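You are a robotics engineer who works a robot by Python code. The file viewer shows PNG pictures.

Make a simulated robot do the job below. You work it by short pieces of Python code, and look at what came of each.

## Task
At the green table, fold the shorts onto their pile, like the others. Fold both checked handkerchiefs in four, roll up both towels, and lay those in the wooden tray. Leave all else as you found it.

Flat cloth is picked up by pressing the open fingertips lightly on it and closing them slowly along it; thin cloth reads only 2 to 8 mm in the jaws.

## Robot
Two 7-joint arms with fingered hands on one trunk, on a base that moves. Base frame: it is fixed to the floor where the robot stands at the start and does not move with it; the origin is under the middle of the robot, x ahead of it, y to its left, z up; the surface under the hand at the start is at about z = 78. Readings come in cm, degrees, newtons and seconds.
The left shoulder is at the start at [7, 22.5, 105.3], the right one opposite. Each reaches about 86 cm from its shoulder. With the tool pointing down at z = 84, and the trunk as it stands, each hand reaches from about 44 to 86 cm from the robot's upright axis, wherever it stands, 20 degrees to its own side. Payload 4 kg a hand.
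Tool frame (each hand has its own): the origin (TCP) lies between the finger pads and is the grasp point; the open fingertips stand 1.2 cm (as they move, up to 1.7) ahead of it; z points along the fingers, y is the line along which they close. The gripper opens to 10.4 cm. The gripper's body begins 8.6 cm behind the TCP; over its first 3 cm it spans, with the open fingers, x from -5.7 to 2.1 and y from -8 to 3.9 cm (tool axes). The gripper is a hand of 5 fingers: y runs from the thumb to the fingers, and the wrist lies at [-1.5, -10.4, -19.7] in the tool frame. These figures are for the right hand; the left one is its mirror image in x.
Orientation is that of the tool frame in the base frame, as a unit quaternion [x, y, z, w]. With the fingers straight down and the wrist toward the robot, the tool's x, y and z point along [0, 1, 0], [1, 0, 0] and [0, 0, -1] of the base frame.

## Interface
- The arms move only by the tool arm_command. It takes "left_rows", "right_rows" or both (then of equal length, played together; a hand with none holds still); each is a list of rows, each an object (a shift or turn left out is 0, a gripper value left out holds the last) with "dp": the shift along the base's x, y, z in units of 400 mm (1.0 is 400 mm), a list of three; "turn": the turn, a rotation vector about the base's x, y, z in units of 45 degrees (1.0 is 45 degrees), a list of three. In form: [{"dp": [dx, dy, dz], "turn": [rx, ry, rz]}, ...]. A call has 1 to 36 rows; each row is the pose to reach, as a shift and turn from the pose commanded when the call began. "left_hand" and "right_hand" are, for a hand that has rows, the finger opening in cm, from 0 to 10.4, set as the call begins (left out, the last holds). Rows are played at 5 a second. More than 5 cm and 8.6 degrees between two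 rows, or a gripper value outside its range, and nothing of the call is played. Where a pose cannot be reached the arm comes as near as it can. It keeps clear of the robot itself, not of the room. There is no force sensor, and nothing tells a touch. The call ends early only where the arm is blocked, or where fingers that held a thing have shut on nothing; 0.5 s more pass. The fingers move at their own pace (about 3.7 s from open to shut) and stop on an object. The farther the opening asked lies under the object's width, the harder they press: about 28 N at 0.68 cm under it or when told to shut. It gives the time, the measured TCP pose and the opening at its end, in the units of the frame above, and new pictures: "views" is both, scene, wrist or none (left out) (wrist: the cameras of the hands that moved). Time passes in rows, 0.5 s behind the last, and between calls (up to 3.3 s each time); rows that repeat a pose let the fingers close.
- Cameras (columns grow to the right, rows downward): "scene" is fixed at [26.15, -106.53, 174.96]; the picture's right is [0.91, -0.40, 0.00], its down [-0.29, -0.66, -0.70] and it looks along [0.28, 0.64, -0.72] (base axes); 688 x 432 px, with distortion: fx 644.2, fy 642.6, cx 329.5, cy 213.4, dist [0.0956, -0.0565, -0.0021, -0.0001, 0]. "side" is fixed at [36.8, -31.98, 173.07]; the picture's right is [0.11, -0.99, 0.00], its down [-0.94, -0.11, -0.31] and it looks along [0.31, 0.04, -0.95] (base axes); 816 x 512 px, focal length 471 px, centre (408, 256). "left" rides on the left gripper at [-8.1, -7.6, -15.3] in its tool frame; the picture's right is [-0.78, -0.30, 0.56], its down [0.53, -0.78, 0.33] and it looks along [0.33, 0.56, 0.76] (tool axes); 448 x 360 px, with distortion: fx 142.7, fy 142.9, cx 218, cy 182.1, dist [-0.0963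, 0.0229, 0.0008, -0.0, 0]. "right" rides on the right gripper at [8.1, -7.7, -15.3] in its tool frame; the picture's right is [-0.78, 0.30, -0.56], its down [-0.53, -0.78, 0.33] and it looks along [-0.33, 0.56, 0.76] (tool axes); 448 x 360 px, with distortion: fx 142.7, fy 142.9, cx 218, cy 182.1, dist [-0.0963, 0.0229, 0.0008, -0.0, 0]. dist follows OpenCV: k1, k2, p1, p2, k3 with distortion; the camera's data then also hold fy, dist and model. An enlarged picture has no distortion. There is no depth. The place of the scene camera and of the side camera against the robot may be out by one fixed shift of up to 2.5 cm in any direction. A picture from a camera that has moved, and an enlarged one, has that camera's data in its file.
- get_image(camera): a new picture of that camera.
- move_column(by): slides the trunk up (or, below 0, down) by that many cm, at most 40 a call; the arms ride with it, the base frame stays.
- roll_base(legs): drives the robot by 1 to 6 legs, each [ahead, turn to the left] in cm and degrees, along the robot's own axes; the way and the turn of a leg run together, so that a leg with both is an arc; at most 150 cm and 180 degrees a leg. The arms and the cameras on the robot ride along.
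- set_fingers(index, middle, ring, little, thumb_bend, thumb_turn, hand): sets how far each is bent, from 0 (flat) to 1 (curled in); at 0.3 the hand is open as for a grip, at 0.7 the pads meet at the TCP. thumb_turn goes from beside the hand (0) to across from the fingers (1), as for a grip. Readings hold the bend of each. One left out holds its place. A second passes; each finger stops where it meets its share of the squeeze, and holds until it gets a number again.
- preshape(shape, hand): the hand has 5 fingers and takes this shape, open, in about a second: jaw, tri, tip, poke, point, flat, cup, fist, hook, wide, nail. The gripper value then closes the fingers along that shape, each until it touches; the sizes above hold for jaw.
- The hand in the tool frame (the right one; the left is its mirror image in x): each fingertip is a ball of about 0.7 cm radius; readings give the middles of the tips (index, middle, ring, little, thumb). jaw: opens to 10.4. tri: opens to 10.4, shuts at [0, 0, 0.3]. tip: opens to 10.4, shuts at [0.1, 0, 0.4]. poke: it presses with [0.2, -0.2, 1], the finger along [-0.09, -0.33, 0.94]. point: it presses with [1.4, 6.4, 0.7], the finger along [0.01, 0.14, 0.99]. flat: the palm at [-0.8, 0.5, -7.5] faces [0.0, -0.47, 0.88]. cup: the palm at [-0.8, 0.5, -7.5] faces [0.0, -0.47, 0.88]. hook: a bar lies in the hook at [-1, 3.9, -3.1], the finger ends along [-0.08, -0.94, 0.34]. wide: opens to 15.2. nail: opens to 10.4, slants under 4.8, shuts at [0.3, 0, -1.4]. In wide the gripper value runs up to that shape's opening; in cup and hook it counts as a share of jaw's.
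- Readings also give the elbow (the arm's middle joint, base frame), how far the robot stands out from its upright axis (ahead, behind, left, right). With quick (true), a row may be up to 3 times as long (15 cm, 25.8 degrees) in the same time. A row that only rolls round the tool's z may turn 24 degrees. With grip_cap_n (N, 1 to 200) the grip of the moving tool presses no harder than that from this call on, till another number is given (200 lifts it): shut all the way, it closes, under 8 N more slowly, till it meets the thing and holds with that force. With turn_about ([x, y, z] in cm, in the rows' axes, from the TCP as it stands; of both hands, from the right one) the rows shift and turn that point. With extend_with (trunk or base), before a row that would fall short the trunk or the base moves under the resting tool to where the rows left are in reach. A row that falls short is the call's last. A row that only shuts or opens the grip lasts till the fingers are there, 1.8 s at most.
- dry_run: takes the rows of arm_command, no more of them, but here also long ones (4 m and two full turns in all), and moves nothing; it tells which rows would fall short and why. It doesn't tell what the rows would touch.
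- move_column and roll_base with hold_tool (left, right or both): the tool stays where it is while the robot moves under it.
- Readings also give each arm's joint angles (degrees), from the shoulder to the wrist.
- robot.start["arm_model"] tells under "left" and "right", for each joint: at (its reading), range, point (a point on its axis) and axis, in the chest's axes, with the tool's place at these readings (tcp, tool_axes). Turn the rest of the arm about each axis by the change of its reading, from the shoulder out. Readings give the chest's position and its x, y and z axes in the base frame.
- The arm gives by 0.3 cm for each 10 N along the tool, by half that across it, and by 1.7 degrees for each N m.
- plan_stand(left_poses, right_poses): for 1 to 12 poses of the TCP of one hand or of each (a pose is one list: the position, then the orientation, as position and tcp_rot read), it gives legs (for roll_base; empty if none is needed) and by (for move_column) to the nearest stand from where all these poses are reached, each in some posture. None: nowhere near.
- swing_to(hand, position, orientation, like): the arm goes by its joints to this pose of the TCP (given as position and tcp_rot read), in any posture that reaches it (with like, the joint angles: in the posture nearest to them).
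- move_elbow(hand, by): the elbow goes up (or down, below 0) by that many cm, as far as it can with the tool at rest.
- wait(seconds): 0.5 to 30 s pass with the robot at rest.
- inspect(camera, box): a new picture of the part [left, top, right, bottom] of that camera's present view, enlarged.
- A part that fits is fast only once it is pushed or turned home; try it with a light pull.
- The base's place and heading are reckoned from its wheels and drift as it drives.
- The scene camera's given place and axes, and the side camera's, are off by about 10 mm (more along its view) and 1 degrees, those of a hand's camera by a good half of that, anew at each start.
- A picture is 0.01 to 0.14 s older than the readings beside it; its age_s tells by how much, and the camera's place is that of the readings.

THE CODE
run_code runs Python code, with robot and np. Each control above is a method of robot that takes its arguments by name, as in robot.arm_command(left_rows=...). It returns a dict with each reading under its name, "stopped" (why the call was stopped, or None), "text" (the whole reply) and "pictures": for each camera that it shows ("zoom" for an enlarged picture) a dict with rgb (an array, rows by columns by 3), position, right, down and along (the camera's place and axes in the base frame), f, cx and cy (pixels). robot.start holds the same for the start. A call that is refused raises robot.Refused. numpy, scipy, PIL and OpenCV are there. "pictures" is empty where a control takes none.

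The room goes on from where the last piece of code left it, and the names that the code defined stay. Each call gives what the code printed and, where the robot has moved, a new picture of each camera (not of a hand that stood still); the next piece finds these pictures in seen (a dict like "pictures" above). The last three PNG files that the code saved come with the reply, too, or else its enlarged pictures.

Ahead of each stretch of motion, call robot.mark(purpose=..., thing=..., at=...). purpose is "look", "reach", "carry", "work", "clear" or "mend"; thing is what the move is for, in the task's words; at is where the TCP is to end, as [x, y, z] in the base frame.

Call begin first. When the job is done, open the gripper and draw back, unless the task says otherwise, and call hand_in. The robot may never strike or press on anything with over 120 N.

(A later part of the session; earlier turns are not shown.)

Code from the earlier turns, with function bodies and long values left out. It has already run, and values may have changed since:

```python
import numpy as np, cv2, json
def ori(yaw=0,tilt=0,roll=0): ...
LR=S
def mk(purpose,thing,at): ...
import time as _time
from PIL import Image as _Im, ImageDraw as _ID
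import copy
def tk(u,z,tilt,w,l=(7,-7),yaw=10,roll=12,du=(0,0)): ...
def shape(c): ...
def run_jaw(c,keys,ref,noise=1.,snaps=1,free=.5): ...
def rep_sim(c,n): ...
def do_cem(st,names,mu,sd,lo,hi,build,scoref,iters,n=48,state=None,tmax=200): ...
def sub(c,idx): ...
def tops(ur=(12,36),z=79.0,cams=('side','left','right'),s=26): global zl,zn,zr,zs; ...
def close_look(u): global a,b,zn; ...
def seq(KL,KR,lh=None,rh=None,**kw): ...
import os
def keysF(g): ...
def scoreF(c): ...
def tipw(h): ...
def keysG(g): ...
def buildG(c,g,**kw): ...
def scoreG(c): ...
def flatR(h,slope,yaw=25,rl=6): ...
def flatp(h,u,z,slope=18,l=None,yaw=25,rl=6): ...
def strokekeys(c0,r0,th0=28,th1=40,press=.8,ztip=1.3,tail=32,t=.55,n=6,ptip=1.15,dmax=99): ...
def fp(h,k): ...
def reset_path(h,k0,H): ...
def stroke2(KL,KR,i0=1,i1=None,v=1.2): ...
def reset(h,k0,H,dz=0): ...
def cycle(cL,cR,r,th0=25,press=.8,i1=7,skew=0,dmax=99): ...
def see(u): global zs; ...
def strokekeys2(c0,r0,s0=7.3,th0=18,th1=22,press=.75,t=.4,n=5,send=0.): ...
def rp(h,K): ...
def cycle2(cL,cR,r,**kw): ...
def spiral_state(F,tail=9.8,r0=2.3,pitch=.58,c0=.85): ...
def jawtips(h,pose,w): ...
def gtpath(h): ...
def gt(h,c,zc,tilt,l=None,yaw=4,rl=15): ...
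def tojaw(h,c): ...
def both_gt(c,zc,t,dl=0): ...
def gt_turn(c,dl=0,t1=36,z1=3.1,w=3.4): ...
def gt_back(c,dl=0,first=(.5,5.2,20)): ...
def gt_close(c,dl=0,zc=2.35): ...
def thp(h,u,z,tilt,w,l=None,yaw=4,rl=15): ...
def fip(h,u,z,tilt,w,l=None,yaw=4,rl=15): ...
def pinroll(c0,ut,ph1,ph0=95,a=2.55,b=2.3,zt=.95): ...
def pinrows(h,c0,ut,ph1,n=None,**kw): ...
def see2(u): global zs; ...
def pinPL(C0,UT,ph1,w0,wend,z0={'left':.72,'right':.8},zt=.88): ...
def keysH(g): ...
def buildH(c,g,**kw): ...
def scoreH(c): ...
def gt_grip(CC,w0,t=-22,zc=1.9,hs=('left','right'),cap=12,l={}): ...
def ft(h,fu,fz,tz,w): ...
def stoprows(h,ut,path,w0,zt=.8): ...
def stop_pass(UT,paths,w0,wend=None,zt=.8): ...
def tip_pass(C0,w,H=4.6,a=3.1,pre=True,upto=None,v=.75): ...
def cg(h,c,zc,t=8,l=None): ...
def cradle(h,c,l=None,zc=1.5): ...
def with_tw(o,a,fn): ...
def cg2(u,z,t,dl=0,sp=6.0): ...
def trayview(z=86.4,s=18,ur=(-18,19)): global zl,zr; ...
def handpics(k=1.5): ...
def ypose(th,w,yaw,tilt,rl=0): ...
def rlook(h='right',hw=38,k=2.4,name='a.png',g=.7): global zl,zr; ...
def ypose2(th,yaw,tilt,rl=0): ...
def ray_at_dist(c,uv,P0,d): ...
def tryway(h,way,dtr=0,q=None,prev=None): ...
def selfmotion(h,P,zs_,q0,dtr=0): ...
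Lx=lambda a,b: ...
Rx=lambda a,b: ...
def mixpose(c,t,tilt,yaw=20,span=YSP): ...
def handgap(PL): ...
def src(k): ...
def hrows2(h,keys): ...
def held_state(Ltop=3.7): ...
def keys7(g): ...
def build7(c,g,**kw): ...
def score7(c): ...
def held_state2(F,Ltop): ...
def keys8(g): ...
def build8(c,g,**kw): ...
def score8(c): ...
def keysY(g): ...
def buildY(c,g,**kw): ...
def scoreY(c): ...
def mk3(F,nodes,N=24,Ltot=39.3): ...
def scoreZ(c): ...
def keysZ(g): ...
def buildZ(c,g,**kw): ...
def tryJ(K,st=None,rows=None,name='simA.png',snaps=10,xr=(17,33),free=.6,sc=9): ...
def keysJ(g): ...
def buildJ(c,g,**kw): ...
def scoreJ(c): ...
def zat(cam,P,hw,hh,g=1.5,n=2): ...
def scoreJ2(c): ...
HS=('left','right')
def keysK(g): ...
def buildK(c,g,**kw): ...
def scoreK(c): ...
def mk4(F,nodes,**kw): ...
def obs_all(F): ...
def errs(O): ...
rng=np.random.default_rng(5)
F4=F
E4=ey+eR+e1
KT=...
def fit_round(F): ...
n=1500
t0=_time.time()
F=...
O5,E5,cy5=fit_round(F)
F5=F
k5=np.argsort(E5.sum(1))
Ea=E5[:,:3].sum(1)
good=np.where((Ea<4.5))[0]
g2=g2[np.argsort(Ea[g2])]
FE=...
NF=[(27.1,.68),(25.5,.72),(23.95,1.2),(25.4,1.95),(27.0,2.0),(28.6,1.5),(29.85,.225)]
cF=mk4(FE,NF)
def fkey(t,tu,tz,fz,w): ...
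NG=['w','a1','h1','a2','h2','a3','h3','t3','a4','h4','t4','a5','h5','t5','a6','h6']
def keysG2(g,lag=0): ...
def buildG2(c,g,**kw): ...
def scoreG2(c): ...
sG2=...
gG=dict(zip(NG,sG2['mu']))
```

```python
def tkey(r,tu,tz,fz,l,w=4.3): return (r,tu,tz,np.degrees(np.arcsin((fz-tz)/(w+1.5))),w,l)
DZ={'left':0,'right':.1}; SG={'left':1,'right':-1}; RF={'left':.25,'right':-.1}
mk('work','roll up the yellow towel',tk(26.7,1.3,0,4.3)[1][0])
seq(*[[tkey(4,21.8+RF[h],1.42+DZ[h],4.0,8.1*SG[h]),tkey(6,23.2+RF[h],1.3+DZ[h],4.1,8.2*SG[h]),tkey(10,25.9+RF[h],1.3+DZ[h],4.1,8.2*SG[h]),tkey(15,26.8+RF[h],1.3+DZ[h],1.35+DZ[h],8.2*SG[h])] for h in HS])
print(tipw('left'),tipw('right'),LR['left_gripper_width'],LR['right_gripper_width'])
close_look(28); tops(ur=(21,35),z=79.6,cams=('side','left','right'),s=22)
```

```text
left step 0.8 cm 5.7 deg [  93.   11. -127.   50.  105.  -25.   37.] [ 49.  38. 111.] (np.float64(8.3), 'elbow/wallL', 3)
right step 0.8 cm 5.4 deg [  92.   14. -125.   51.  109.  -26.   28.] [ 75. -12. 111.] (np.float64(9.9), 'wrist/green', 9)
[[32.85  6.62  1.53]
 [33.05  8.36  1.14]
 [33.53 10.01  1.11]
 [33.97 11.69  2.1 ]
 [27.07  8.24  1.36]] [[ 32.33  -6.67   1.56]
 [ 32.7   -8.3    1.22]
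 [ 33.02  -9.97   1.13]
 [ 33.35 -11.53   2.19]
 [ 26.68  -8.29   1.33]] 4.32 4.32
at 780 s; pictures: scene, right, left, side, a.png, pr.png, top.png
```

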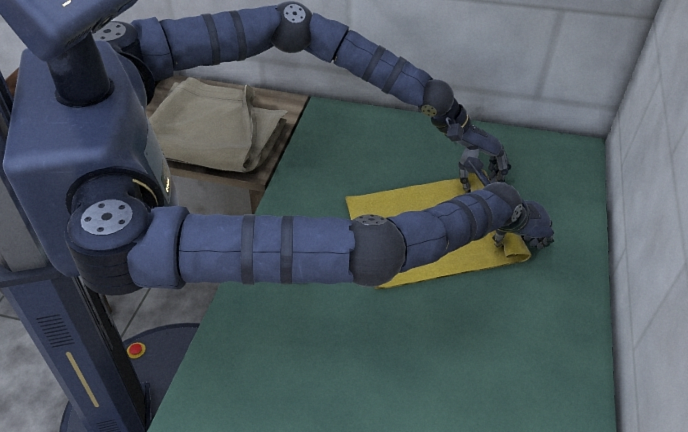

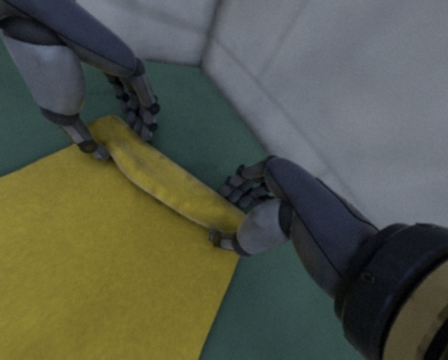

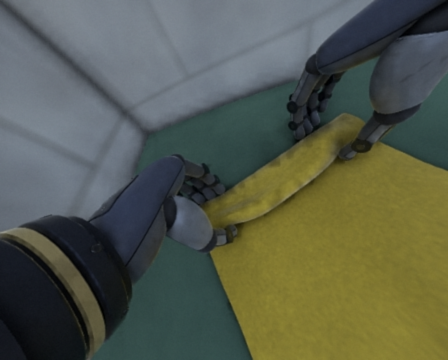

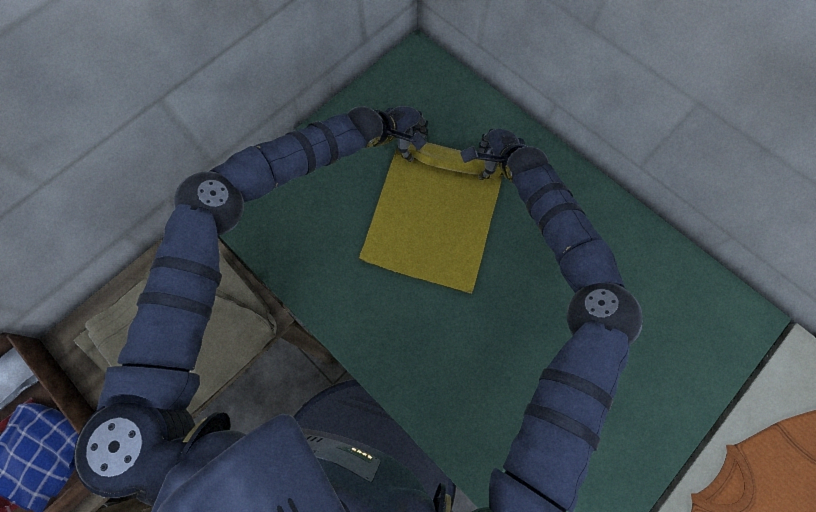

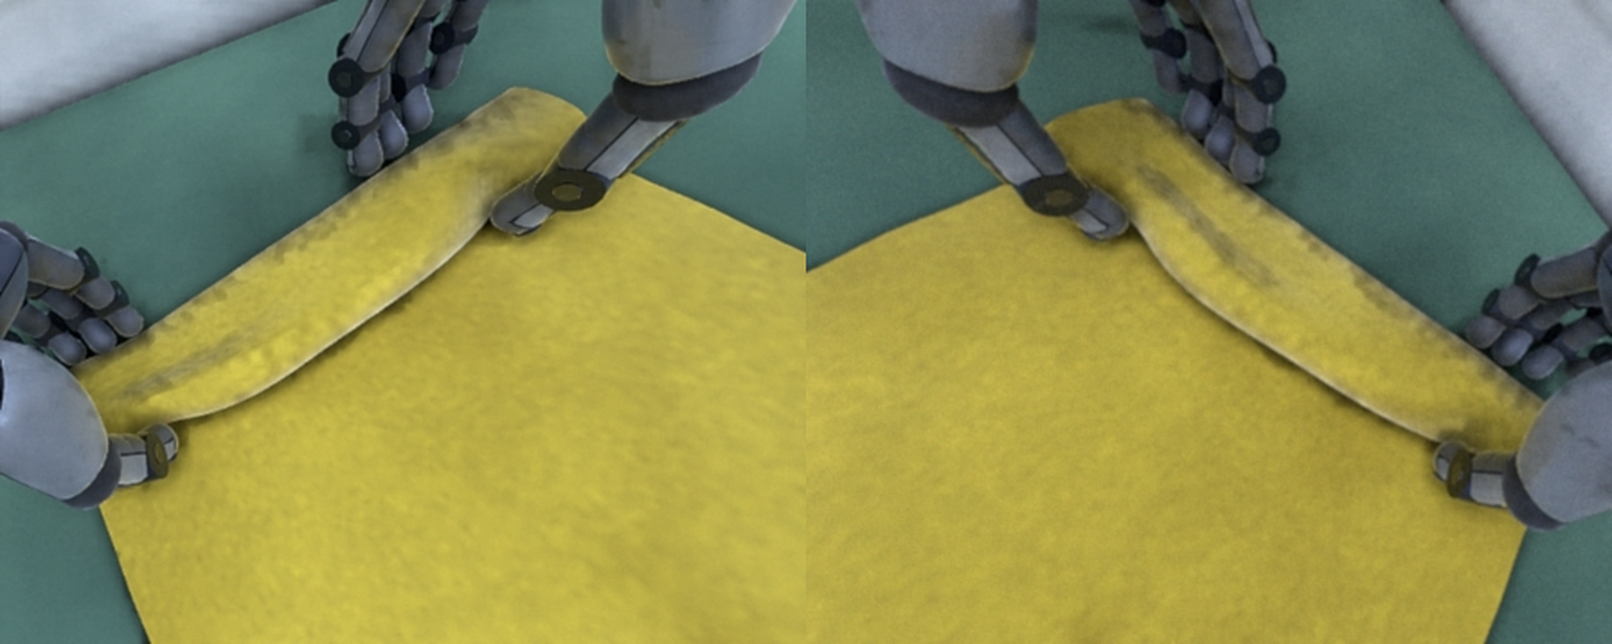

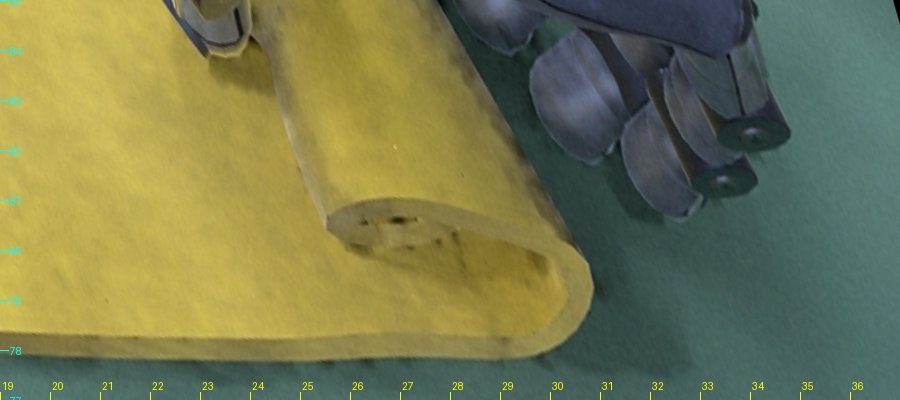

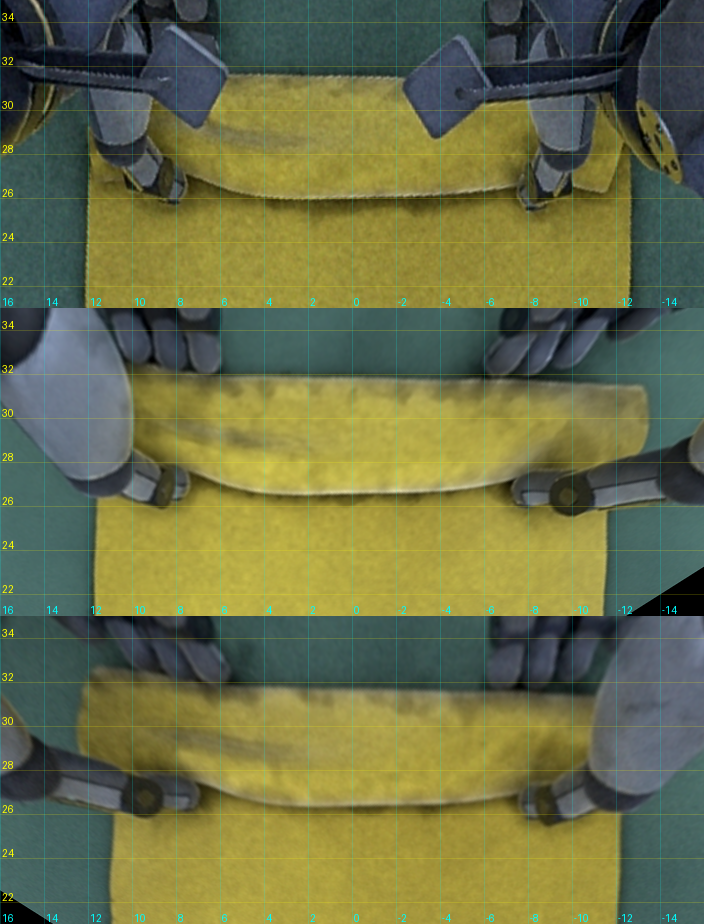

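```python
KG=[fkey(0,22.4,1.2,4.0,4.3),fkey(1.0,25.8,1.2,4.0,4.3),fkey(1.3,25.8,1.2,4.0,4.3)]
def fit6(F):
    O,cy,cw=obs_all(F); ey,eR,e1=errs(O)
    c=mk4(F,[(27.1,.68),(25.5,.68),(23.9,1.05),(25.4,1.6),(27.0,1.9),(28.6,1.4),(29.85,.225)]); c.run(.3,None,1); c.x00=c.x[:,0].real.copy(); run_jaw(c,KG,0,noise=0,free=0,snaps=2); o=np.array(shape(c)); O['y6']=o
    e6=((o[2]-26.45)/.4)**2+((o[3]-31.6)/.4)**2+((o[4]-2.1)/.35)**2+((c.x[:,0].real-c.x00-.15)/.3)**2
    return O,np.c_[ey,eR,e1,e6],c
n=1800; t0=_time.time()
F=np.c_[rng.uniform(1.8,3.4,n),rng.uniform(.3,1.4,n),rng.uniform(.45,1.4,n),rng.uniform(.05,.8,n),rng.uniform(.4,1.2,n),rng.choice([0,.5,1,1],n),rng.choice([9,9,1.4,1.0,.7,.45],n)]
O6,E6,c6=fit6(F); F6=F; print(_time.time()-t0); k6=np.argsort(np.minimum(E6,[20,6,6,20]).sum(1))
for b in k6[:26]: print(F[b].round(2),E6[b].round(1),O6['y6'][[0,2,3,4],b].round(1))
print('yellow only'); k6y=np.argsort(E6[:,0]+E6[:,3])
for b in k6y[:14]: print(F[b].round(2),E6[b].round(1),O6['y6'][[0,2,3,4],b].round(1))
c6.draw('simA.png',xr=(20,34),h=5,sc=14,rows=list(k6[:6])+list(k6y[:5]))
```

```text
89.79695534706116
[2.16 0.93 0.79 0.79 0.46 1.   9.  ] [ 0.5  2.1  0.4 14.1] [366.8  25.6  31.2   2.4]
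[2.22 0.66 0.75 0.34 0.8  1.   9.  ] [ 0.5 18.6 18.8  6.4] [362.   25.9  30.8   2.2]
[1.81 0.73 1.02 0.4  0.7  1.   9.  ] [ 3.  31.2 18.8  4.1] [361.1  25.9  31.1   1.9]
[2.38 1.   0.53 0.68 0.48 1.   1.4 ] [ 0.7  1.4  0.3 17.7] [368.2  25.4  31.3   2.1]
[2.18 0.56 0.66 0.36 0.58 1.   9.  ] [ 1.8 18.5 18.8  6.5] [362.   25.9  30.8   2.2]
[2.54 1.02 0.48 0.73 0.44 1.   1.4 ] [ 0.7  1.   0.9 17.8] [368.3  25.5  31.4   2.2]
[2.66 0.74 0.7  0.56 0.99 1.   9.  ] [ 1.3  0.9  0.5 18. ] [367.5  25.7  30.2   2.7]
[2.64 0.72 0.72 0.34 0.54 1.   9.  ] [ 0.4  3.3  0.5 16.7] [361.   26.1  30.4   3. ]
[2.09 0.71 0.76 0.46 1.06 1.   9.  ] [ 1.  17.7 18.8  8. ] [362.9  25.8  30.7   2.3]
[3.29 0.97 0.46 0.54 1.08 0.5  0.45] [ 0.5  0.4  0.2 56.4] [368.3  23.9  30.2   1.6]
[3.4  1.18 0.69 0.23 1.16 0.5  0.45] [ 0.3  0.4  0.4 48.7] [367.8  24.1  30.2   1.8]
[2.81 0.93 0.58 0.4  1.19 0.   0.7 ] [ 0.3  0.7  0.2 48.2] [368.3  24.1  30.1   1.8]
[3.11 1.2  0.57 0.69 0.95 1.   0.7 ] [ 0.2  0.5  0.5 47.4] [368.8  24.1  30.2   1.8]
[3.2  0.87 0.52 0.61 1.15 1.   0.45] [ 0.5  0.4  0.4 53.8] [368.7  23.9  30.2   1.7]
[2.95 0.72 0.52 0.51 0.89 0.5  0.45] [ 0.8  0.5  0.  49.8] [368.8  24.1  30.2   1.7]
[3.04 0.65 0.49 0.8  1.17 0.5  0.45] [ 0.5  0.5  0.3 48.6] [369.5  24.1  30.2   1.8]
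[2.39 1.16 0.68 0.76 0.84 0.5  0.45] [ 0.6  0.8  0.  58.3] [368.   23.8  30.1   1.6]
[2.66 0.81 0.54 0.74 0.87 1.   0.45] [ 0.8  0.6  0.1 58.4] [368.   23.8  30.1   1.6]
[3.04 1.11 0.49 0.35 0.95 0.   0.7 ] [ 0.5  0.8  0.2 50.1] [368.2  24.1  30.2   1.7]
[2.95 0.93 0.63 0.55 1.15 0.   0.7 ] [ 0.5  0.6  0.5 42.4] [368.6  24.3  30.2   1.9]
[2.51 1.14 0.89 0.47 0.91 1.   0.45] [ 0.5  0.7  0.4 33.9] [368.6  24.6  30.2   2.3]
[2.87 0.76 0.61 0.68 1.2  0.5  0.45] [ 0.7  0.5  0.4 44.7] [369.5  24.2  30.2   1.9]
[2.37 1.   0.66 0.72 0.9  1.   0.7 ] [ 0.5  0.9  0.1 53.8] [368.3  24.   30.1   1.7]
[1.87 0.55 1.14 0.38 0.82 1.   9.  ] [ 7.4 28.4 18.8  2.3] [360.9  26.2  31.4   1.7]
[2.59 0.8  0.49 0.73 1.12 1.   0.45] [ 0.9  0.6  0.2 60.3] [367.8  23.8  30.1   1.6]
[2.51 0.93 0.77 0.53 0.97 1.   0.7 ] [ 0.6  0.8  0.4 24.5] [370.3  25.6  30.1   3. ]
yellow only
[2.22 0.66 0.75 0.34 0.8  1.   9.  ] [ 0.5 18.6 18.8  6.4] [362.   25.9  30.8   2.2]
[1.81 0.73 1.02 0.4  0.7  1.   9.  ] [ 3.  31.2 18.8  4.1] [361.1  25.9  31.1   1.9]
[2.18 0.56 0.66 0.36 0.58 1.   9.  ] [ 1.8 18.5 18.8  6.5] [362.   25.9  30.8   2.2]
[2.09 0.71 0.76 0.46 1.06 1.   9.  ] [ 1.  17.7 18.8  8. ] [362.9  25.8  30.7   2.3]
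[1.87 0.55 1.14 0.38 0.82 1.   9.  ] [ 7.4 28.4 18.8  2.3] [360.9  26.2  31.4   1.7]
[2.15 0.33 0.58 0.29 1.   1.   9.  ] [ 5.9 23.2 18.8  4.1] [361.5  26.   31.    2.1]
[1.8  0.68 1.01 0.16 0.74 1.   9.  ] [  5.5 104.5  18.8   6. ] [360.9  25.8  31.    1.7]
[1.97 0.6  0.63 0.46 0.65 1.   9.  ] [ 3.9 20.1 18.8  7.6] [362.4  25.8  30.8   2.1]
[1.88 0.77 0.95 0.24 1.04 0.   0.7 ] [ 4.3 35.8 18.7  7.3] [360.5  25.8  30.8   2.2]
[1.84 0.58 1.13 0.19 0.46 1.   9.  ] [ 6.6 38.4 18.8  5.1] [360.9  26.2  31.5   1.4]
[2.11 0.8  0.98 0.11 0.72 0.   0.45] [ 5.  28.7 18.8  6.8] [360.5  25.8  30.9   2. ]
[2.07 0.41 0.77 0.47 0.91 1.   9.  ] [ 6.1 18.  18.8  5.8] [361.8  26.   30.8   2.4]
[1.92 0.74 0.97 0.18 0.62 1.   0.45] [ 5.5 28.5 12.1  6.4] [360.6  25.8  30.9   1.9]
[2.05 0.47 1.   0.13 0.78 1.   9.  ] [ 6.6 34.4 18.8  5.3] [360.8  26.2  31.5   1.4]
at 780 s; pictures: simA.png
```

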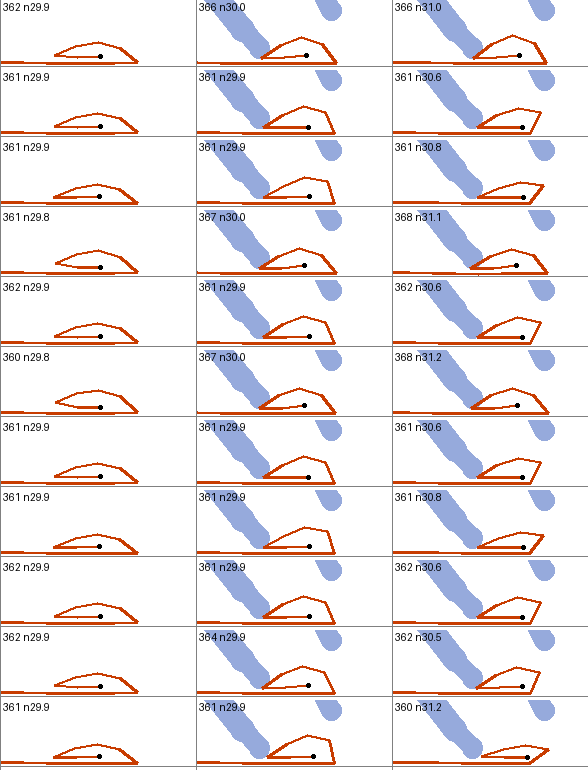

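```python
FL=F6[[k6y[i] for i in (0,1,2,3,4,5,7,8,9)]+[k6[0]]].copy(); FL[:,4]=np.clip(FL[:,4],.55,FL[:,2].clip(.55)); print(FL.round(2))
NC=[(29.9,.68),(28.25,.68),(26.65,.95),(28.1,1.7),(29.7,1.85),(31.2,1.2),(29.9,.225)]
cC=mk4(FL,NC); run_jaw(cC,[fkey(0,25.7,1.2,1.2,4.5),fkey(.5,25.7,1.2,1.2,4.5)],0,noise=0,free=0); cC.log=[]; cC.x00=cC.x[:,0].real.copy(); print(np.round(shape(cC),1)[[2,3,4]])
c=tryJ([fkey(0,25.7,1.2,1.2,4.5),fkey(2.4,30.5,1.2,1.2,4.5)],st=cC,xr=(24,38),snaps=8,sc=11)
```

```text
[[2.22 0.66 0.75 0.34 0.75 1.   9.  ]
 [1.81 0.73 1.02 0.4  0.7  1.   9.  ]
 [2.18 0.56 0.66 0.36 0.58 1.   9.  ]
 [2.09 0.71 0.76 0.46 0.76 1.   9.  ]
 [1.87 0.55 1.14 0.38 0.82 1.   9.  ]
 [2.15 0.33 0.58 0.29 0.58 1.   9.  ]
 [1.97 0.6  0.63 0.46 0.63 1.   9.  ]
 [1.88 0.77 0.95 0.24 0.95 0.   0.7 ]
 [1.84 0.58 1.13 0.19 0.55 1.   9.  ]
 [2.16 0.93 0.79 0.79 0.55 1.   9.  ]]
[[26.2 26.2 26.2 26.2 26.2 26.1 26.2 26.2 26.2 26.2]
 [31.2 31.2 31.1 31.2 31.2 31.1 31.1 31.2 31.1 31.2]
 [ 2.1  2.1  2.1  2.1  2.   2.1  2.1  2.1  2.1  2.1]]
[[383.8 385.3 348.1 385.2 378.5 366.4 378.2 369.8 389.9 364. ]
 [  6.2   8.1  15.2  10.5   2.6  27.1  34.9  72.5   2.2   1.1]
 [ 29.4  29.5  30.   29.3  29.6  28.9  28.6  28.9  30.3  30.3]
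 [ 33.1  33.2  33.7  33.   33.4  32.6  32.2  32.1  34.   34.4]
 [  1.4   1.5   1.2   1.5   1.2   1.9   1.9   2.    1.5   1.9]]
[[147.  358.8 345.4 250.8 209.  344.9 361.2 362.7 357.8 364.5]
 [ 34.1  28.6  29.8  30.9  31.2  29.7  27.3  27.3  30.2  29.6]
 [ 36.7  32.3  33.4  33.7  35.1  33.4  31.8  31.8  34.3  34.2]
 [  2.7   2.4   1.4   3.5   2.    1.4   1.8   1.8   2.2   1.9]] [-0.  -0.  -0.  -0.  -0.  -0.  -0.  -0.  -0.8 -2.4]
at 780 s; pictures: simA.png
```

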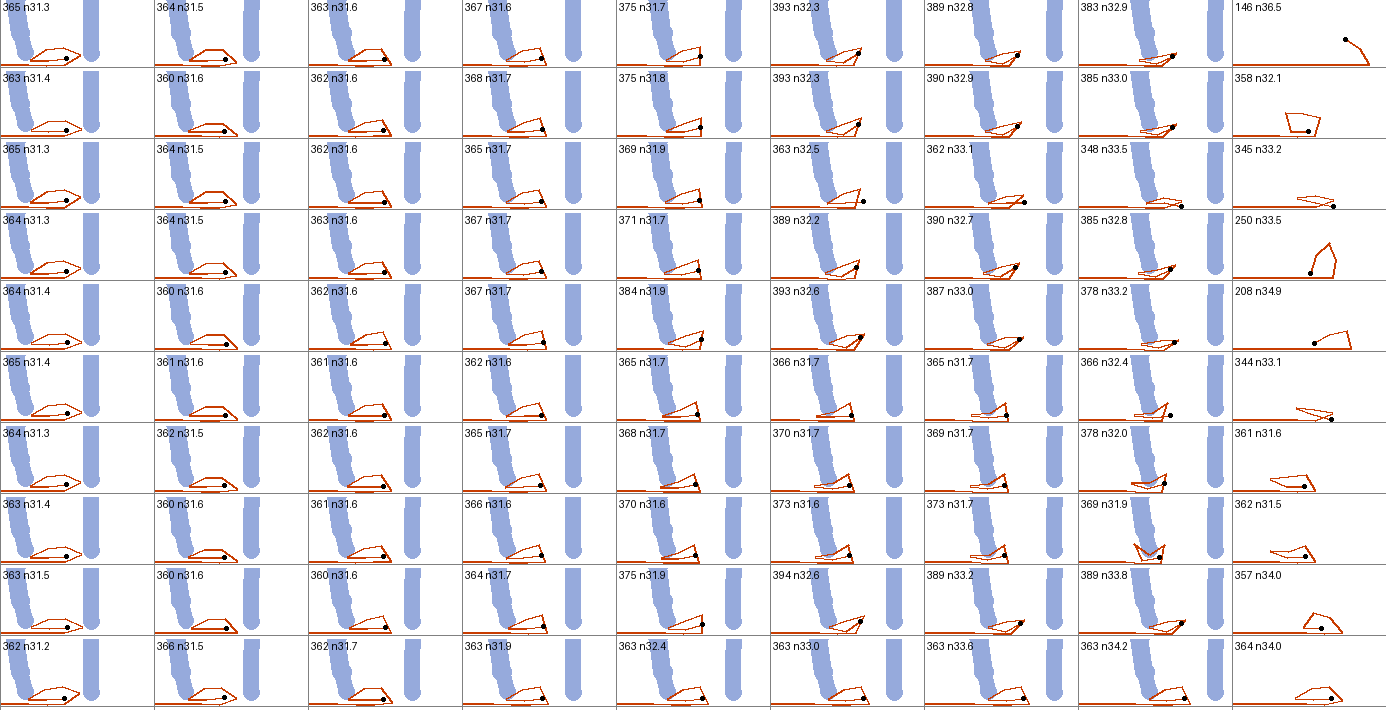

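```python
cC2=rep_sim(cC,2); cC2.lag=np.repeat([0,1.0],cC.nb)
run_jaw(cC2,[(0,31.7+.9,1.2,1.2,5.4),(.6,32.6,1.15,1.22,4.4+cC2.lag)],0,noise=0,free=0); cC2.log=[]; print(np.round(shape(cC2),1)[[2,3,4]])
keep=np.array([0,1,2,3,4,6,7,8,10,11,12,14,16,19]); cC3=sub(cC2,keep)
NM=['a','f1','z1','t1','f2','z2','t2','f3','z3','t3','f3b','z3b','t3b','f4','z4','t4','w4','f5','z5']
def keysM(g,lag=0):
    K=[(0,32.6,1.15,1.22,4.4),(.3,32.6+g['a'],1.0,1.22,4.4),(1.1,g['f1'],g['z1'],g['t1'],1.55),(1.5,g['f2'],g['z2'],g['t2'],1.55),(1.9,g['f3'],g['z3'],g['t3'],1.55),(2.3,g['f3b'],g['z3b'],g['t3b'],1.55),(3.0,g['f4'],g['z4'],g['t4'],g['w4']),(3.4,g['f5'],g['z5'],2.2,g['w4'])]
    return [k[:4]+(k[4]+lag*(1,1,.6,.4,.4,.4,0,0)[i],) for i,k in enumerate(K)]
def buildM(c,g,**kw):
    g=dict(g)
    if kw.pop('jit',True):
        du=rng.uniform(-.35,.35,c.nb); dz=rng.uniform(-.15,.15,c.nb)
        for k in ('1','2','3','3b','4','5'): g['f'+k]=g['f'+k]+du
        for k in ('3b','4','5'): g['z'+k]=g['z'+k]+dz
    run_jaw(c,keysM(g,c.lag),0,noise=0,free=0,**kw); c.held=shape(c); c.run(.45,None,1)
def scoreM(c):
    out=0
    for tn,neg,a,b,h,s0 in (c.held,shape(c)):
        out=out+.5*(np.clip((tn-360)/180,-1,1.3)-.2*np.maximum(0,b-a-4.0)-.004*np.maximum(0,neg-30))
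    return out-.001*np.maximum(0,c.fmax-100)-.1*np.maximum(0,np.abs(c.x00-c.x[:,0].real)-.5)
sM=do_cem(cC3,NM,[.6,31.5,1.0,1.3,30.8,2.9,2.1,28.6,4.2,2.2,27.2,3.2,1.9,25.8,2.6,2.1,4.1,23.8,3.0],[.4,.5,.15,.1,.6,.5,.3,.7,.5,.4,.7,.5,.2,.7,.35,.15,.3,.7,.3],
 [-.5,29,.9,1.2,27,1,1.3,24,1.5,1.5,22,1.5,1.6,20,1.6,1.9,3.4,18,1.8],[2,33,2.5,2,33,6,5,32,7,6,31,6,4,30,5,3.2,5.2,28,4.6],buildM,scoreM,16,n=36,tmax=270)
gM=dict(zip(NM,sM['mu'])); c=rep_sim(cC3,1); buildM(c,gM,jit=False,snaps=10); print(np.round(shape(c),1)[[0,1,2,3,4]]); c.draw('simA.png',xr=(20,35),h=6.5,sc=8)
```

```text
[[26.8 26.8 26.8 26.8 27.  26.9 26.8 26.7 26.9 26.8 26.3 26.3 26.2 26.3 26.2 26.2 26.2 26.3 26.3 26.3]
 [31.7 31.8 31.7 31.7 31.8 31.8 31.7 31.8 31.8 31.6 31.3 31.5 31.3 31.4 31.4 31.3 31.4 31.5 31.6 31.4]
 [ 1.7  1.3  1.7  1.8  1.5  1.5  1.6  1.3  1.4  1.9  2.   1.5  2.   1.9  1.8  2.   1.9  1.5  1.3  1.9]]
cand -0.11 best 0.28 elite 0.08 all -0.08 | cand -0.14 best 0.47 elite 0.24 all -0.01 | cand 0.32 best 0.52 elite 0.43 all 0.15 | cand 0.48 best 0.51 elite 0.42 all 0.16 | cand 0.41 best 0.74 elite 0.51 all 0.24 | cand 0.30 best 0.67 elite 0.53 all 0.25 | cand 0.61 best 0.82 elite 0.67 all 0.41 | cand 0.85 best 0.85 elite 0.73 all 0.52 | cand 0.68 best 0.86 elite 0.75 all 0.58 | cand 0.75 best 0.83 elite 0.78 all 0.58 | cand 0.80 best 0.87 elite 0.82 all 0.64 | cand 0.75 best 0.92 elite 0.83 all 0.70 | cand 0.96 best 0.97 elite 0.87 all 0.70 | cand 0.94 best 0.94 elite 0.87 all 0.72 | cand 0.80 best 0.97 elite 0.87 all 0.74 | cand 0.89 best 0.91 elite 0.86 all 0.75 | 
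{'a': -0.26, 'f1': 31.88, 'z1': 0.97, 't1': 1.22, 'f2': 29.57, 'z2': 3.04, 't2': 1.43, 'f3': 28.56, 'z3': 3.44, 't3': 1.61, 'f3b': 27.09, 'z3b': 2.9, 't3b': 1.91, 'f4': 26.23, 'z4': 2.4, 't4': 2.32, 'w4': 3.94, 'f5': 24.38, 'z5': 2.77}
[[385.8 554.9 364.7 568.9 572.8 361.1 560.2 525.1 555.5 555.4 556.4 578.  554.3 558.1]
 [  1.1   2.9   5.6   1.4   1.3   1.4   2.2   1.1   2.3   2.6   2.1   1.3   2.4   1.6]
 [ 26.9  24.2  26.7  23.4  23.2  26.9  24.1  25.3  24.4  24.5  24.3  23.5  24.5  24.2]
 [ 30.8  28.4  31.6  27.8  27.7  31.7  28.4  30.   28.5  28.5  28.5  27.7  28.5  28.4]
 [  3.2   2.5   1.8   3.    2.9   1.6   2.6   1.7   2.5   2.4   2.5   2.5   2.4   2.5]]
at 780 s; pictures: simA.png
```

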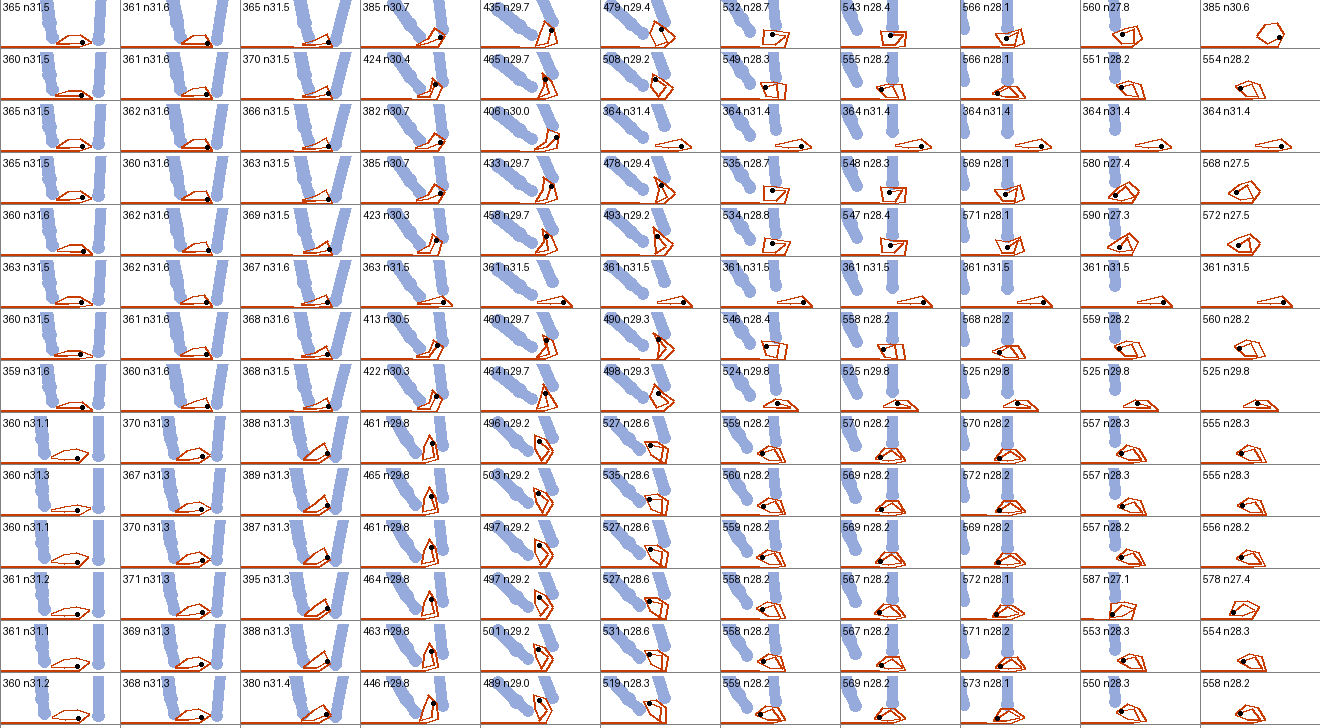

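```python
def _dot(a,b): return a[0]*b[0]+a[1]*b[1]+a[2]*b[2]
def _crs(a,b): return np.array([a[1]*b[2]-a[2]*b[1],a[2]*b[0]-a[0]*b[2],a[0]*b[1]-a[1]*b[0]])
f32=np.float64
class C3:
    "half towel; x[3,B,R,C] = (u,|l|,z); F rows: Lb, cloth, finger, bend friction, table, shear, across"
    def __init__(s,F,nodes,R=15,C=8,l=1.6375,t=.45,dt=1e-3):
        s.F=F=np.array(F,float); s.B=B=len(F); s.R,s.C,s.l,s.t,s.dt=R,C,l,t,dt
        z=[complex(*p) for p in nodes][::-1]; x=[z[0]]
        for q in z[1:]: x.append(x[-1]+(q-x[-1])/abs(q-x[-1])*l)
        x=np.array([x[0]-l*k for k in range(R-len(x),0,-1)]+x); s.x=np.zeros((3,B,R,C)); s.x[0]=x.real[:,None]; s.x[2]=x.imag[:,None]; s.x[1]=(np.arange(C)+.5)*l
        s.v=np.zeros_like(s.x); e=np.diff(x); s.tf=np.tile(np.angle(e[1:]/e[:-1])[None,:,None],(B,1,C)); s.sg=np.zeros((2,B,R,C)); s.k=0; s.log=[]; s.st={}; s.Sold=None; s.key=np.zeros(0,int); s.q=np.zeros((3,0)); s.fth=np.zeros(B); s.wv=np.full(B,99.)
    def take(s,idx):
        d=copy.copy(s); idx=np.array(idx); d.B=len(idx); d.F=s.F[idx]; d.x=s.x[:,idx].copy(); d.v=s.v[:,idx].copy(); d.tf=s.tf[idx].copy(); d.sg=s.sg[:,idx].copy(); d.k=0; d.log=[]; d.Sold=None; d.key=np.zeros(0,int); d.q=np.zeros((3,0)); d.fth=s.fth[idx].copy(); d.wv=s.wv[idx].copy(); return d
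    def near(s,X,P,i0):
        C=s.C+1; a,b,c,d=X[:,i0],X[:,i0+C],X[:,i0+1],X[:,i0+C+1]; A=(b+d-a-c)/2; Bv=(c+d-a-b)/2; r=P-(a+b+c+d)/4
        aa,bb,ab=_dot(A,A),_dot(Bv,Bv),_dot(A,Bv); ra,rb=_dot(r,A),_dot(r,Bv); dn=aa*bb-ab*ab+1e-6
        al=np.clip((ra*bb-rb*ab)/dn,-.5,.5); be=np.clip((rb-al*ab)/bb,-.5,.5)+.5; al=np.clip((ra-(be-.5)*ab)/aa,-.5,.5)+.5
        W=((1-al)*(1-be),al*(1-be),(1-al)*be,al*be); return P-(a*W[0]+b*W[1]+c*W[2]+d*W[3]),W
    def step(s,S=None,rad=None):
        dt,l,t,B,R,C=s.dt,s.l,s.t,s.B,s.R,s.C; M_=np.array([1,-1,1.])[:,None,None,None]; Fp=s.F[:,:,None,None]
        X=np.concatenate([s.x[...,:1]*M_,s.x],3); V=np.concatenate([s.v[...,:1]*M_,s.v],3); G=np.zeros_like(X); ks=.15/dt**2
        for (p,q,L,k) in (((slice(None,-1),slice(1,None)),(slice(1,None),slice(1,None)),l,1),((slice(None),slice(None,-1)),(slice(None),slice(1,None)),l,1),((slice(None,-1),slice(None,-1)),(slice(1,None),slice(1,None)),l*2**.5,Fp[:,5]),((slice(None,-1),slice(1,None)),(slice(1,None),slice(None,-1)),l*2**.5,Fp[:,5])):
            p=(Ellipsis,)+p; q=(Ellipsis,)+q; e=X[q]-X[p]; le=np.sqrt(_dot(e,e)); u=e/le; f=u*(k*(ks*(le-L)+.06/dt*_dot(V[q]-V[p],u))); G[p]+=f; G[q]-=f
            if L==l and u.shape[2]==R-1: U=u
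        kb=981*Fp[:,0]**3/l**4; Y=X+.012*V
        b=(Y[:,:,:-2]-2*Y[:,:,1:-1]+Y[:,:,2:])*kb; G[:,:,:-2]-=b; G[:,:,1:-1]+=2*b; G[:,:,2:]-=b
        b=(Y[...,:-2]-2*Y[...,1:-1]+Y[...,2:])*(kb*Fp[:,6]); G[...,:-2]-=b; G[...,1:-1]+=2*b; G[...,2:]-=b
        b=(Y[:,:,:-1,:-1]-Y[:,:,1:,:-1]-Y[:,:,:-1,1:]+Y[:,:,1:,1:])*(kb*Fp[:,6]); G[:,:,:-1,:-1]-=b; G[:,:,1:,1:]-=b; G[:,:,1:,:-1]+=b; G[:,:,:-1,1:]+=b
        G[...,1]+=0
        ax=X[:,:,1:-1,1:]-X[:,:,1:-1,:-1]; n0=_crs(U[:,:,:-1],ax); n1=_crs(U[:,:,1:],ax); n0/=np.sqrt(_dot(n0,n0))+1e-9; n1/=np.sqrt(_dot(n1,n1))+1e-9
        th=np.arctan2(_dot(U[:,:,1:],n0),_dot(U[:,:,1:],U[:,:,:-1])); th=th+2*np.pi*np.round((s.tf-th)/(2*np.pi)); kf=Fp[:,3]/3; s.tf=np.clip(s.tf,th-kf,th+kf); m=kb*l*3*(th-s.tf); s.th=th
        G[:,:,2:,1:]-=m*n1; G[:,:,:-2,1:]-=m*n0; G[:,:,1:-1,1:]+=m*(n0+n1)
        Xf=X.reshape(3,-1); Vf=V.reshape(3,-1); nV=Xf.shape[1]; n1_=R*(C+1); kc=.06/dt**2; cd=.12/dt
        if S is None: S=np.full((3,B,1),99.); rad=np.array([.1])
        nS=S.shape[2]
        if s.Sold is None or s.Sold.shape!=S.shape: s.Sold=S; s.k=0
        PA=np.concatenate([Xf,S.reshape(3,-1)],1); VA=np.concatenate([Vf,((S-s.Sold)/dt).reshape(3,-1)],1); s.Sold=S
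        if s.k%20==0:
            Q=((X[:,:,:-1,:-1]+X[:,:,1:,1:]+X[:,:,1:,:-1]+X[:,:,:-1,1:])/4).reshape(3,B,-1); qi,qj=np.divmod(np.arange(Q.shape[2]),C); vi,vj=np.divmod(np.arange(R*C),C)
            PP=np.concatenate([s.x.reshape(3,B,-1),S],2); rr=np.r_[np.full(R*C,t),rad+t/2]; ok=np.vstack([(vi[:,None]<qi-1)|(vi[:,None]>qi+2),np.ones((nS,len(qi)),bool)])
            D=(PP**2).sum(0)[:,:,None]+(Q**2).sum(0)[:,None]-2*np.einsum('kbi,kbj->bij',PP,Q,optimize=True)
            b_,p_,q_=np.nonzero((D<((rr+1.5)**2)[None,:,None])&ok); iv=p_<R*C; pv=np.minimum(p_,R*C-1)
            ip=np.where(iv,b_*n1_+vi[pv]*(C+1)+vj[pv]+1,nV+b_*nS+p_-R*C); i0=b_*n1_+qi[q_]*(C+1)+qj[q_]; d,_=s.near(Xf,PA[:,ip],i0); m=np.sqrt(_dot(d,d))<rr[p_]+.3
            key=(ip*nV+i0)[m]; o=np.argsort(key); key=key[o]; q=np.zeros((3,len(key)))
            if len(s.key) and len(key): j=np.minimum(np.searchsorted(s.key,key),len(s.key)-1); hit=s.key[j]==key; q[:,hit]=s.q[:,j[hit]]
            s.key,s.q=key,q; b_,p_,iv=b_[m][o],p_[m][o],iv[m][o]; s.cn=(ip[m][o],i0[m][o],rr[p_],np.where(iv,s.F[b_,1],s.F[b_,2]),np.where(iv,.35,1.),b_,(p_>=R*C)&(p_<R*C+3))
        ip,i0,rr,mu,kk,b_,ith=s.cn
        if len(ip):
            d,W=s.near(Xf,PA[:,ip],i0); ld=np.sqrt(_dot(d,d))+1e-9; n=d/ld; I=(i0,i0+C+1,i0+1,i0+C+2); w=VA[:,ip]-sum(Vf[:,i]*w_ for i,w_ in zip(I,W)); wn=_dot(w,n); wt=w-wn*n
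            fn=np.where(rr>ld,np.maximum(kk*(kc*(rr-ld)-.5*cd*wn),0),0); lim=mu*fn; q=s.q-n*_dot(s.q,n)+wt*(dt*kc*kk); q*=np.minimum(1,lim/(np.sqrt(_dot(q,q))+1e-9)); s.q=q
            ft=q+wt*(.5*cd*kk); ft*=np.minimum(1,lim/(np.sqrt(_dot(ft,ft))+1e-9)); f=n*fn-ft; II=np.concatenate((ip,)+I); Gf=G.reshape(3,-1)
            for k in range(3): Gf[k]+=np.bincount(II,np.concatenate([f[k]]+[-f[k]*w_ for w_ in W]),PA.shape[1])[:nV]
            s.fth=.9*s.fth+.1*np.bincount(b_,fn*ith,B)/981
        A=G[...,1:]-6*s.v; A[2]-=981; pen=t/2-s.x[2]; fn=np.where(pen>0,np.maximum(kc*pen-cd*s.v[2],0),0); lim=Fp[:,4]*fn; A[2]+=fn
        g=s.sg+s.v[:2]*dt*kc; g*=np.minimum(1,lim/(np.hypot(*g)+1e-9)); s.sg=g; g=g+cd*s.v[:2]; A[:2]-=g*np.minimum(1,lim/(np.hypot(*g)+1e-9))
        s.v+=A*dt; s.v[:2,:,0]=0; s.x+=s.v*dt; s.k+=1; s.S=S; s.rad=rad
    def run(s,Tt,fn=None,snaps=1):
        n=int(Tt/s.dt); marks=set(np.linspace(0,n-1,snaps+1).round().astype(int)[1:])
        for k in range(n):
            s.step(*(fn((k+1)/n) if fn else ()))
            if k in marks: s.log.append((s.x.copy(),s.S.copy(),s.rad))
    def dims(s,x=None):
        x=s.x if x is None else x; z=x[0]+1j*x[2]; e=np.diff(z,axis=1); th=np.angle(e[:,1:]/e[:,:-1]); th=np.where(th<-2.6,th+2*np.pi,th); m=np.concatenate([np.zeros_like(th[:,:1],bool),np.cumsum(th,1)>.9,np.ones_like(th[:,:1],bool)],1); Xx=np.where(m,x[0],np.nan)
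        return np.degrees(th.sum(1)),np.nanmin(Xx,1)-.15,np.nanmax(Xx,1)+.15,x[2].max(1)+.2,np.degrees(-np.minimum(th,0).sum(1))
    def draw(s,name,rows=None,xr=(20,35),h=6.5,sc=9,cols=(0,4,7)):
        rows=range(s.B) if rows is None else rows; w=int((xr[1]-xr[0])*sc); hh=int(h*sc); im=_Im.new('RGB',(w*len(s.log),hh*len(rows)),'white')
        for ci,(x,S,rad) in enumerate(s.log):
            tn=s.dims(x)[0]
            for ri,b in enumerate(rows):
                tile=_Im.new('RGB',(w,hh),'white'); D=_ID.Draw(tile); P=lambda u,z:((u-xr[0])*sc,hh-3-z*sc)
                for k in range(len(rad)): q=P(S[0,b,k],S[2,b,k]); r=rad[k]*sc; D.ellipse([q[0]-r,q[1]-r,q[0]+r,q[1]+r],fill=(205,215,240))
                for j,col in zip(cols,((0,140,0),(210,50,0),(0,0,0))): D.line([P(*p) for p in x[[0,2],b,:,j].T],fill=col,width=1); q=P(*x[[0,2],b,-1,j]); D.ellipse([q[0]-2,q[1]-2,q[0]+2,q[1]+2],fill=col)
                D.line([(0,0),(0,hh)],fill='gray'); D.text((3,0),' '.join('%d'%tn[b,j] for j in cols),fill='black'); im.paste(tile,(ci*w,ri*hh))
        im.save(name)
def hand_pts(w):
    "spheres of the right jaw in its tool frame, [3,B,n]; the first three are the thumb's tip"
    o=np.ones_like(w); P=[]; r=[]; t0_=np.array([0*o,-.75-w/2,.28*o]); t1=np.array([0*o,-1.6-.42*w,-1.5*o]); t2=np.array([-.3*o,-2.8-.25*w,-4.7*o])
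    for a in (0,.45,1): P.append(t0_+(t1-t0_)*a); r.append(.72+.1*a)
    for a in (.3,.6,1): P.append(t1+(t2-t1)*a); r.append(.85)
    for x,y,z in ((.6,.65+w/2,.33),(-1.1,.68+w/2,.4),(-2.75,.78+w/2,0.),(-4.25,1+.45*w,-1.2-.07*w)):
        a0=np.array([x*o,y,z*o]); a1=np.array([x*1.15*o,3.0*o,-7.6*o])
        for a in (0,.1,.2,.32): P.append(a0+(a1-a0)*a); r.append(.72)
    return np.stack(P,2),np.array(r)
def jaw3(c,keys,snaps=1,pinch=(9,9),free=0,F0=45,yaw=10,rl=12):
    "keys: (time, thumb u, thumb z, tilt, w, |l|); between the pinch times the jaw shuts by force"
    o=np.ones(c.B); ts=np.array([k[0] for k in keys],float); Vk=np.array([[k[i]*o for i in range(1,6)] for k in keys]); nS=int(ts[-1]/.05)+2; tt=np.linspace(0,ts[-1],nS)
    Vt=np.array([[np.interp(tt,ts,Vk[:,i,b]) for b in range(c.B)] for i in range(5)]); tg=np.arange(-30,61.); Rg=np.array([ori(yaw,t_,rl) for t_ in tg]); q=np.clip(Vt[2]+30,0,89.99); k=q.astype(int); a=(q-k)[...,None,None]; Rt=Rg[k]*(1-a)+Rg[k+1]*a
    Pt=np.stack([Vt[0],-Vt[4],Vt[1]],-1)-np.einsum('btij,btj->bti',Rt,np.stack([0*Vt[3],-.8-Vt[3]/2,.28+0*Vt[3]],-1)); c.wv=np.where(c.wv>50,Vt[3,:,0],c.wv); cache={}
    def f(u):
        T_=u*ts[-1]; q=min(u*(nS-1),nS-1.0001); k=int(q); a=q-k; wn=Vt[3,:,k]*(1-a)+Vt[3,:,k+1]*a
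        if pinch[0]<=T_<=pinch[1]: c.wv=np.maximum(c.wv-5*c.dt*np.clip(1-c.fth/F0,0,1),.9)
        else: c.wv=c.wv+np.clip(wn-c.wv,-7*c.dt,7*c.dt)
        if not cache: cache['a'],cache['r']=hand_pts(o*0); cache['b']=hand_pts(o)[0]-cache['a']
        S=np.einsum('bij,jbn->ibn',Rt[:,k]*(1-a)+Rt[:,k+1]*a,cache['a']+cache['b']*c.wv[:,None])+(Pt[:,k]*(1-a)+Pt[:,k+1]*a).T[:,:,None]; S[1]*=-1; return S,cache['r']
    c.run(ts[-1],f,snaps)
    if free: c.run(free,None,1)
def fk3(t,f,fz,tz,w,l): tl=np.degrees(np.arcsin(np.clip((fz-tz)/(w+1.5),-.5,.76))); return (t,f-(w+1.5)*np.cos(np.radians(tl)),tz,tl,w,l)
NF0=[(27.1,.68),(25.5,.68),(23.9,1.1),(25.4,1.7),(27.0,1.9),(28.6,1.4),(29.85,.225)]
KA3=[fk3(0,31.3,1.15,1.42,7.2,6.9),fk3(.8,31.0,1.15,1.42,3.3,6.9),(1.3,26.98,1.42,-2.4,1.75,6.9)]
KB3=[(0,26.98,1.42,-2.4,1.75,6.9),fk3(.35,30.55,2.35,1.95,1.75,6.9),fk3(.75,29.4,3.35,1.78,1.75,6.95),fk3(1.1,28.0,3.8,1.55,1.75,7.0)]
KC3=[fk3(0,28.0,3.8,1.55,1.75,7.0),fk3(.35,27,3.75,2.05,3.0,7),fk3(.7,25.9,3.45,2.4,4.3,7),fk3(1.1,25.6,3.45,2.45,4.3,7)]
Fq=[[Lb,.7,.9,bf,.7,sh,1] for Lb in (1.8,2.2) for bf in (.2,.45) for sh in (.02,.3)]
t0=_time.time(); c=C3(Fq,NF0); c.run(.3); jaw3(c,KA3,2,pinch=(.8,9)); print(c.wv.round(2),c.fth.round()); jaw3(c,KB3,3,pinch=(0,9)); jaw3(c,KC3,3); print(_time.time()-t0); c.draw('simA.png',sc=11)
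```

```text
[2.46 2.64 2.49 2.65 2.72 2.74 3.12 2.91] [32. 35. 30. 36. 33. 38. 40. 40.]
3.3929827213287354
at 780 s; pictures: simA.png
```

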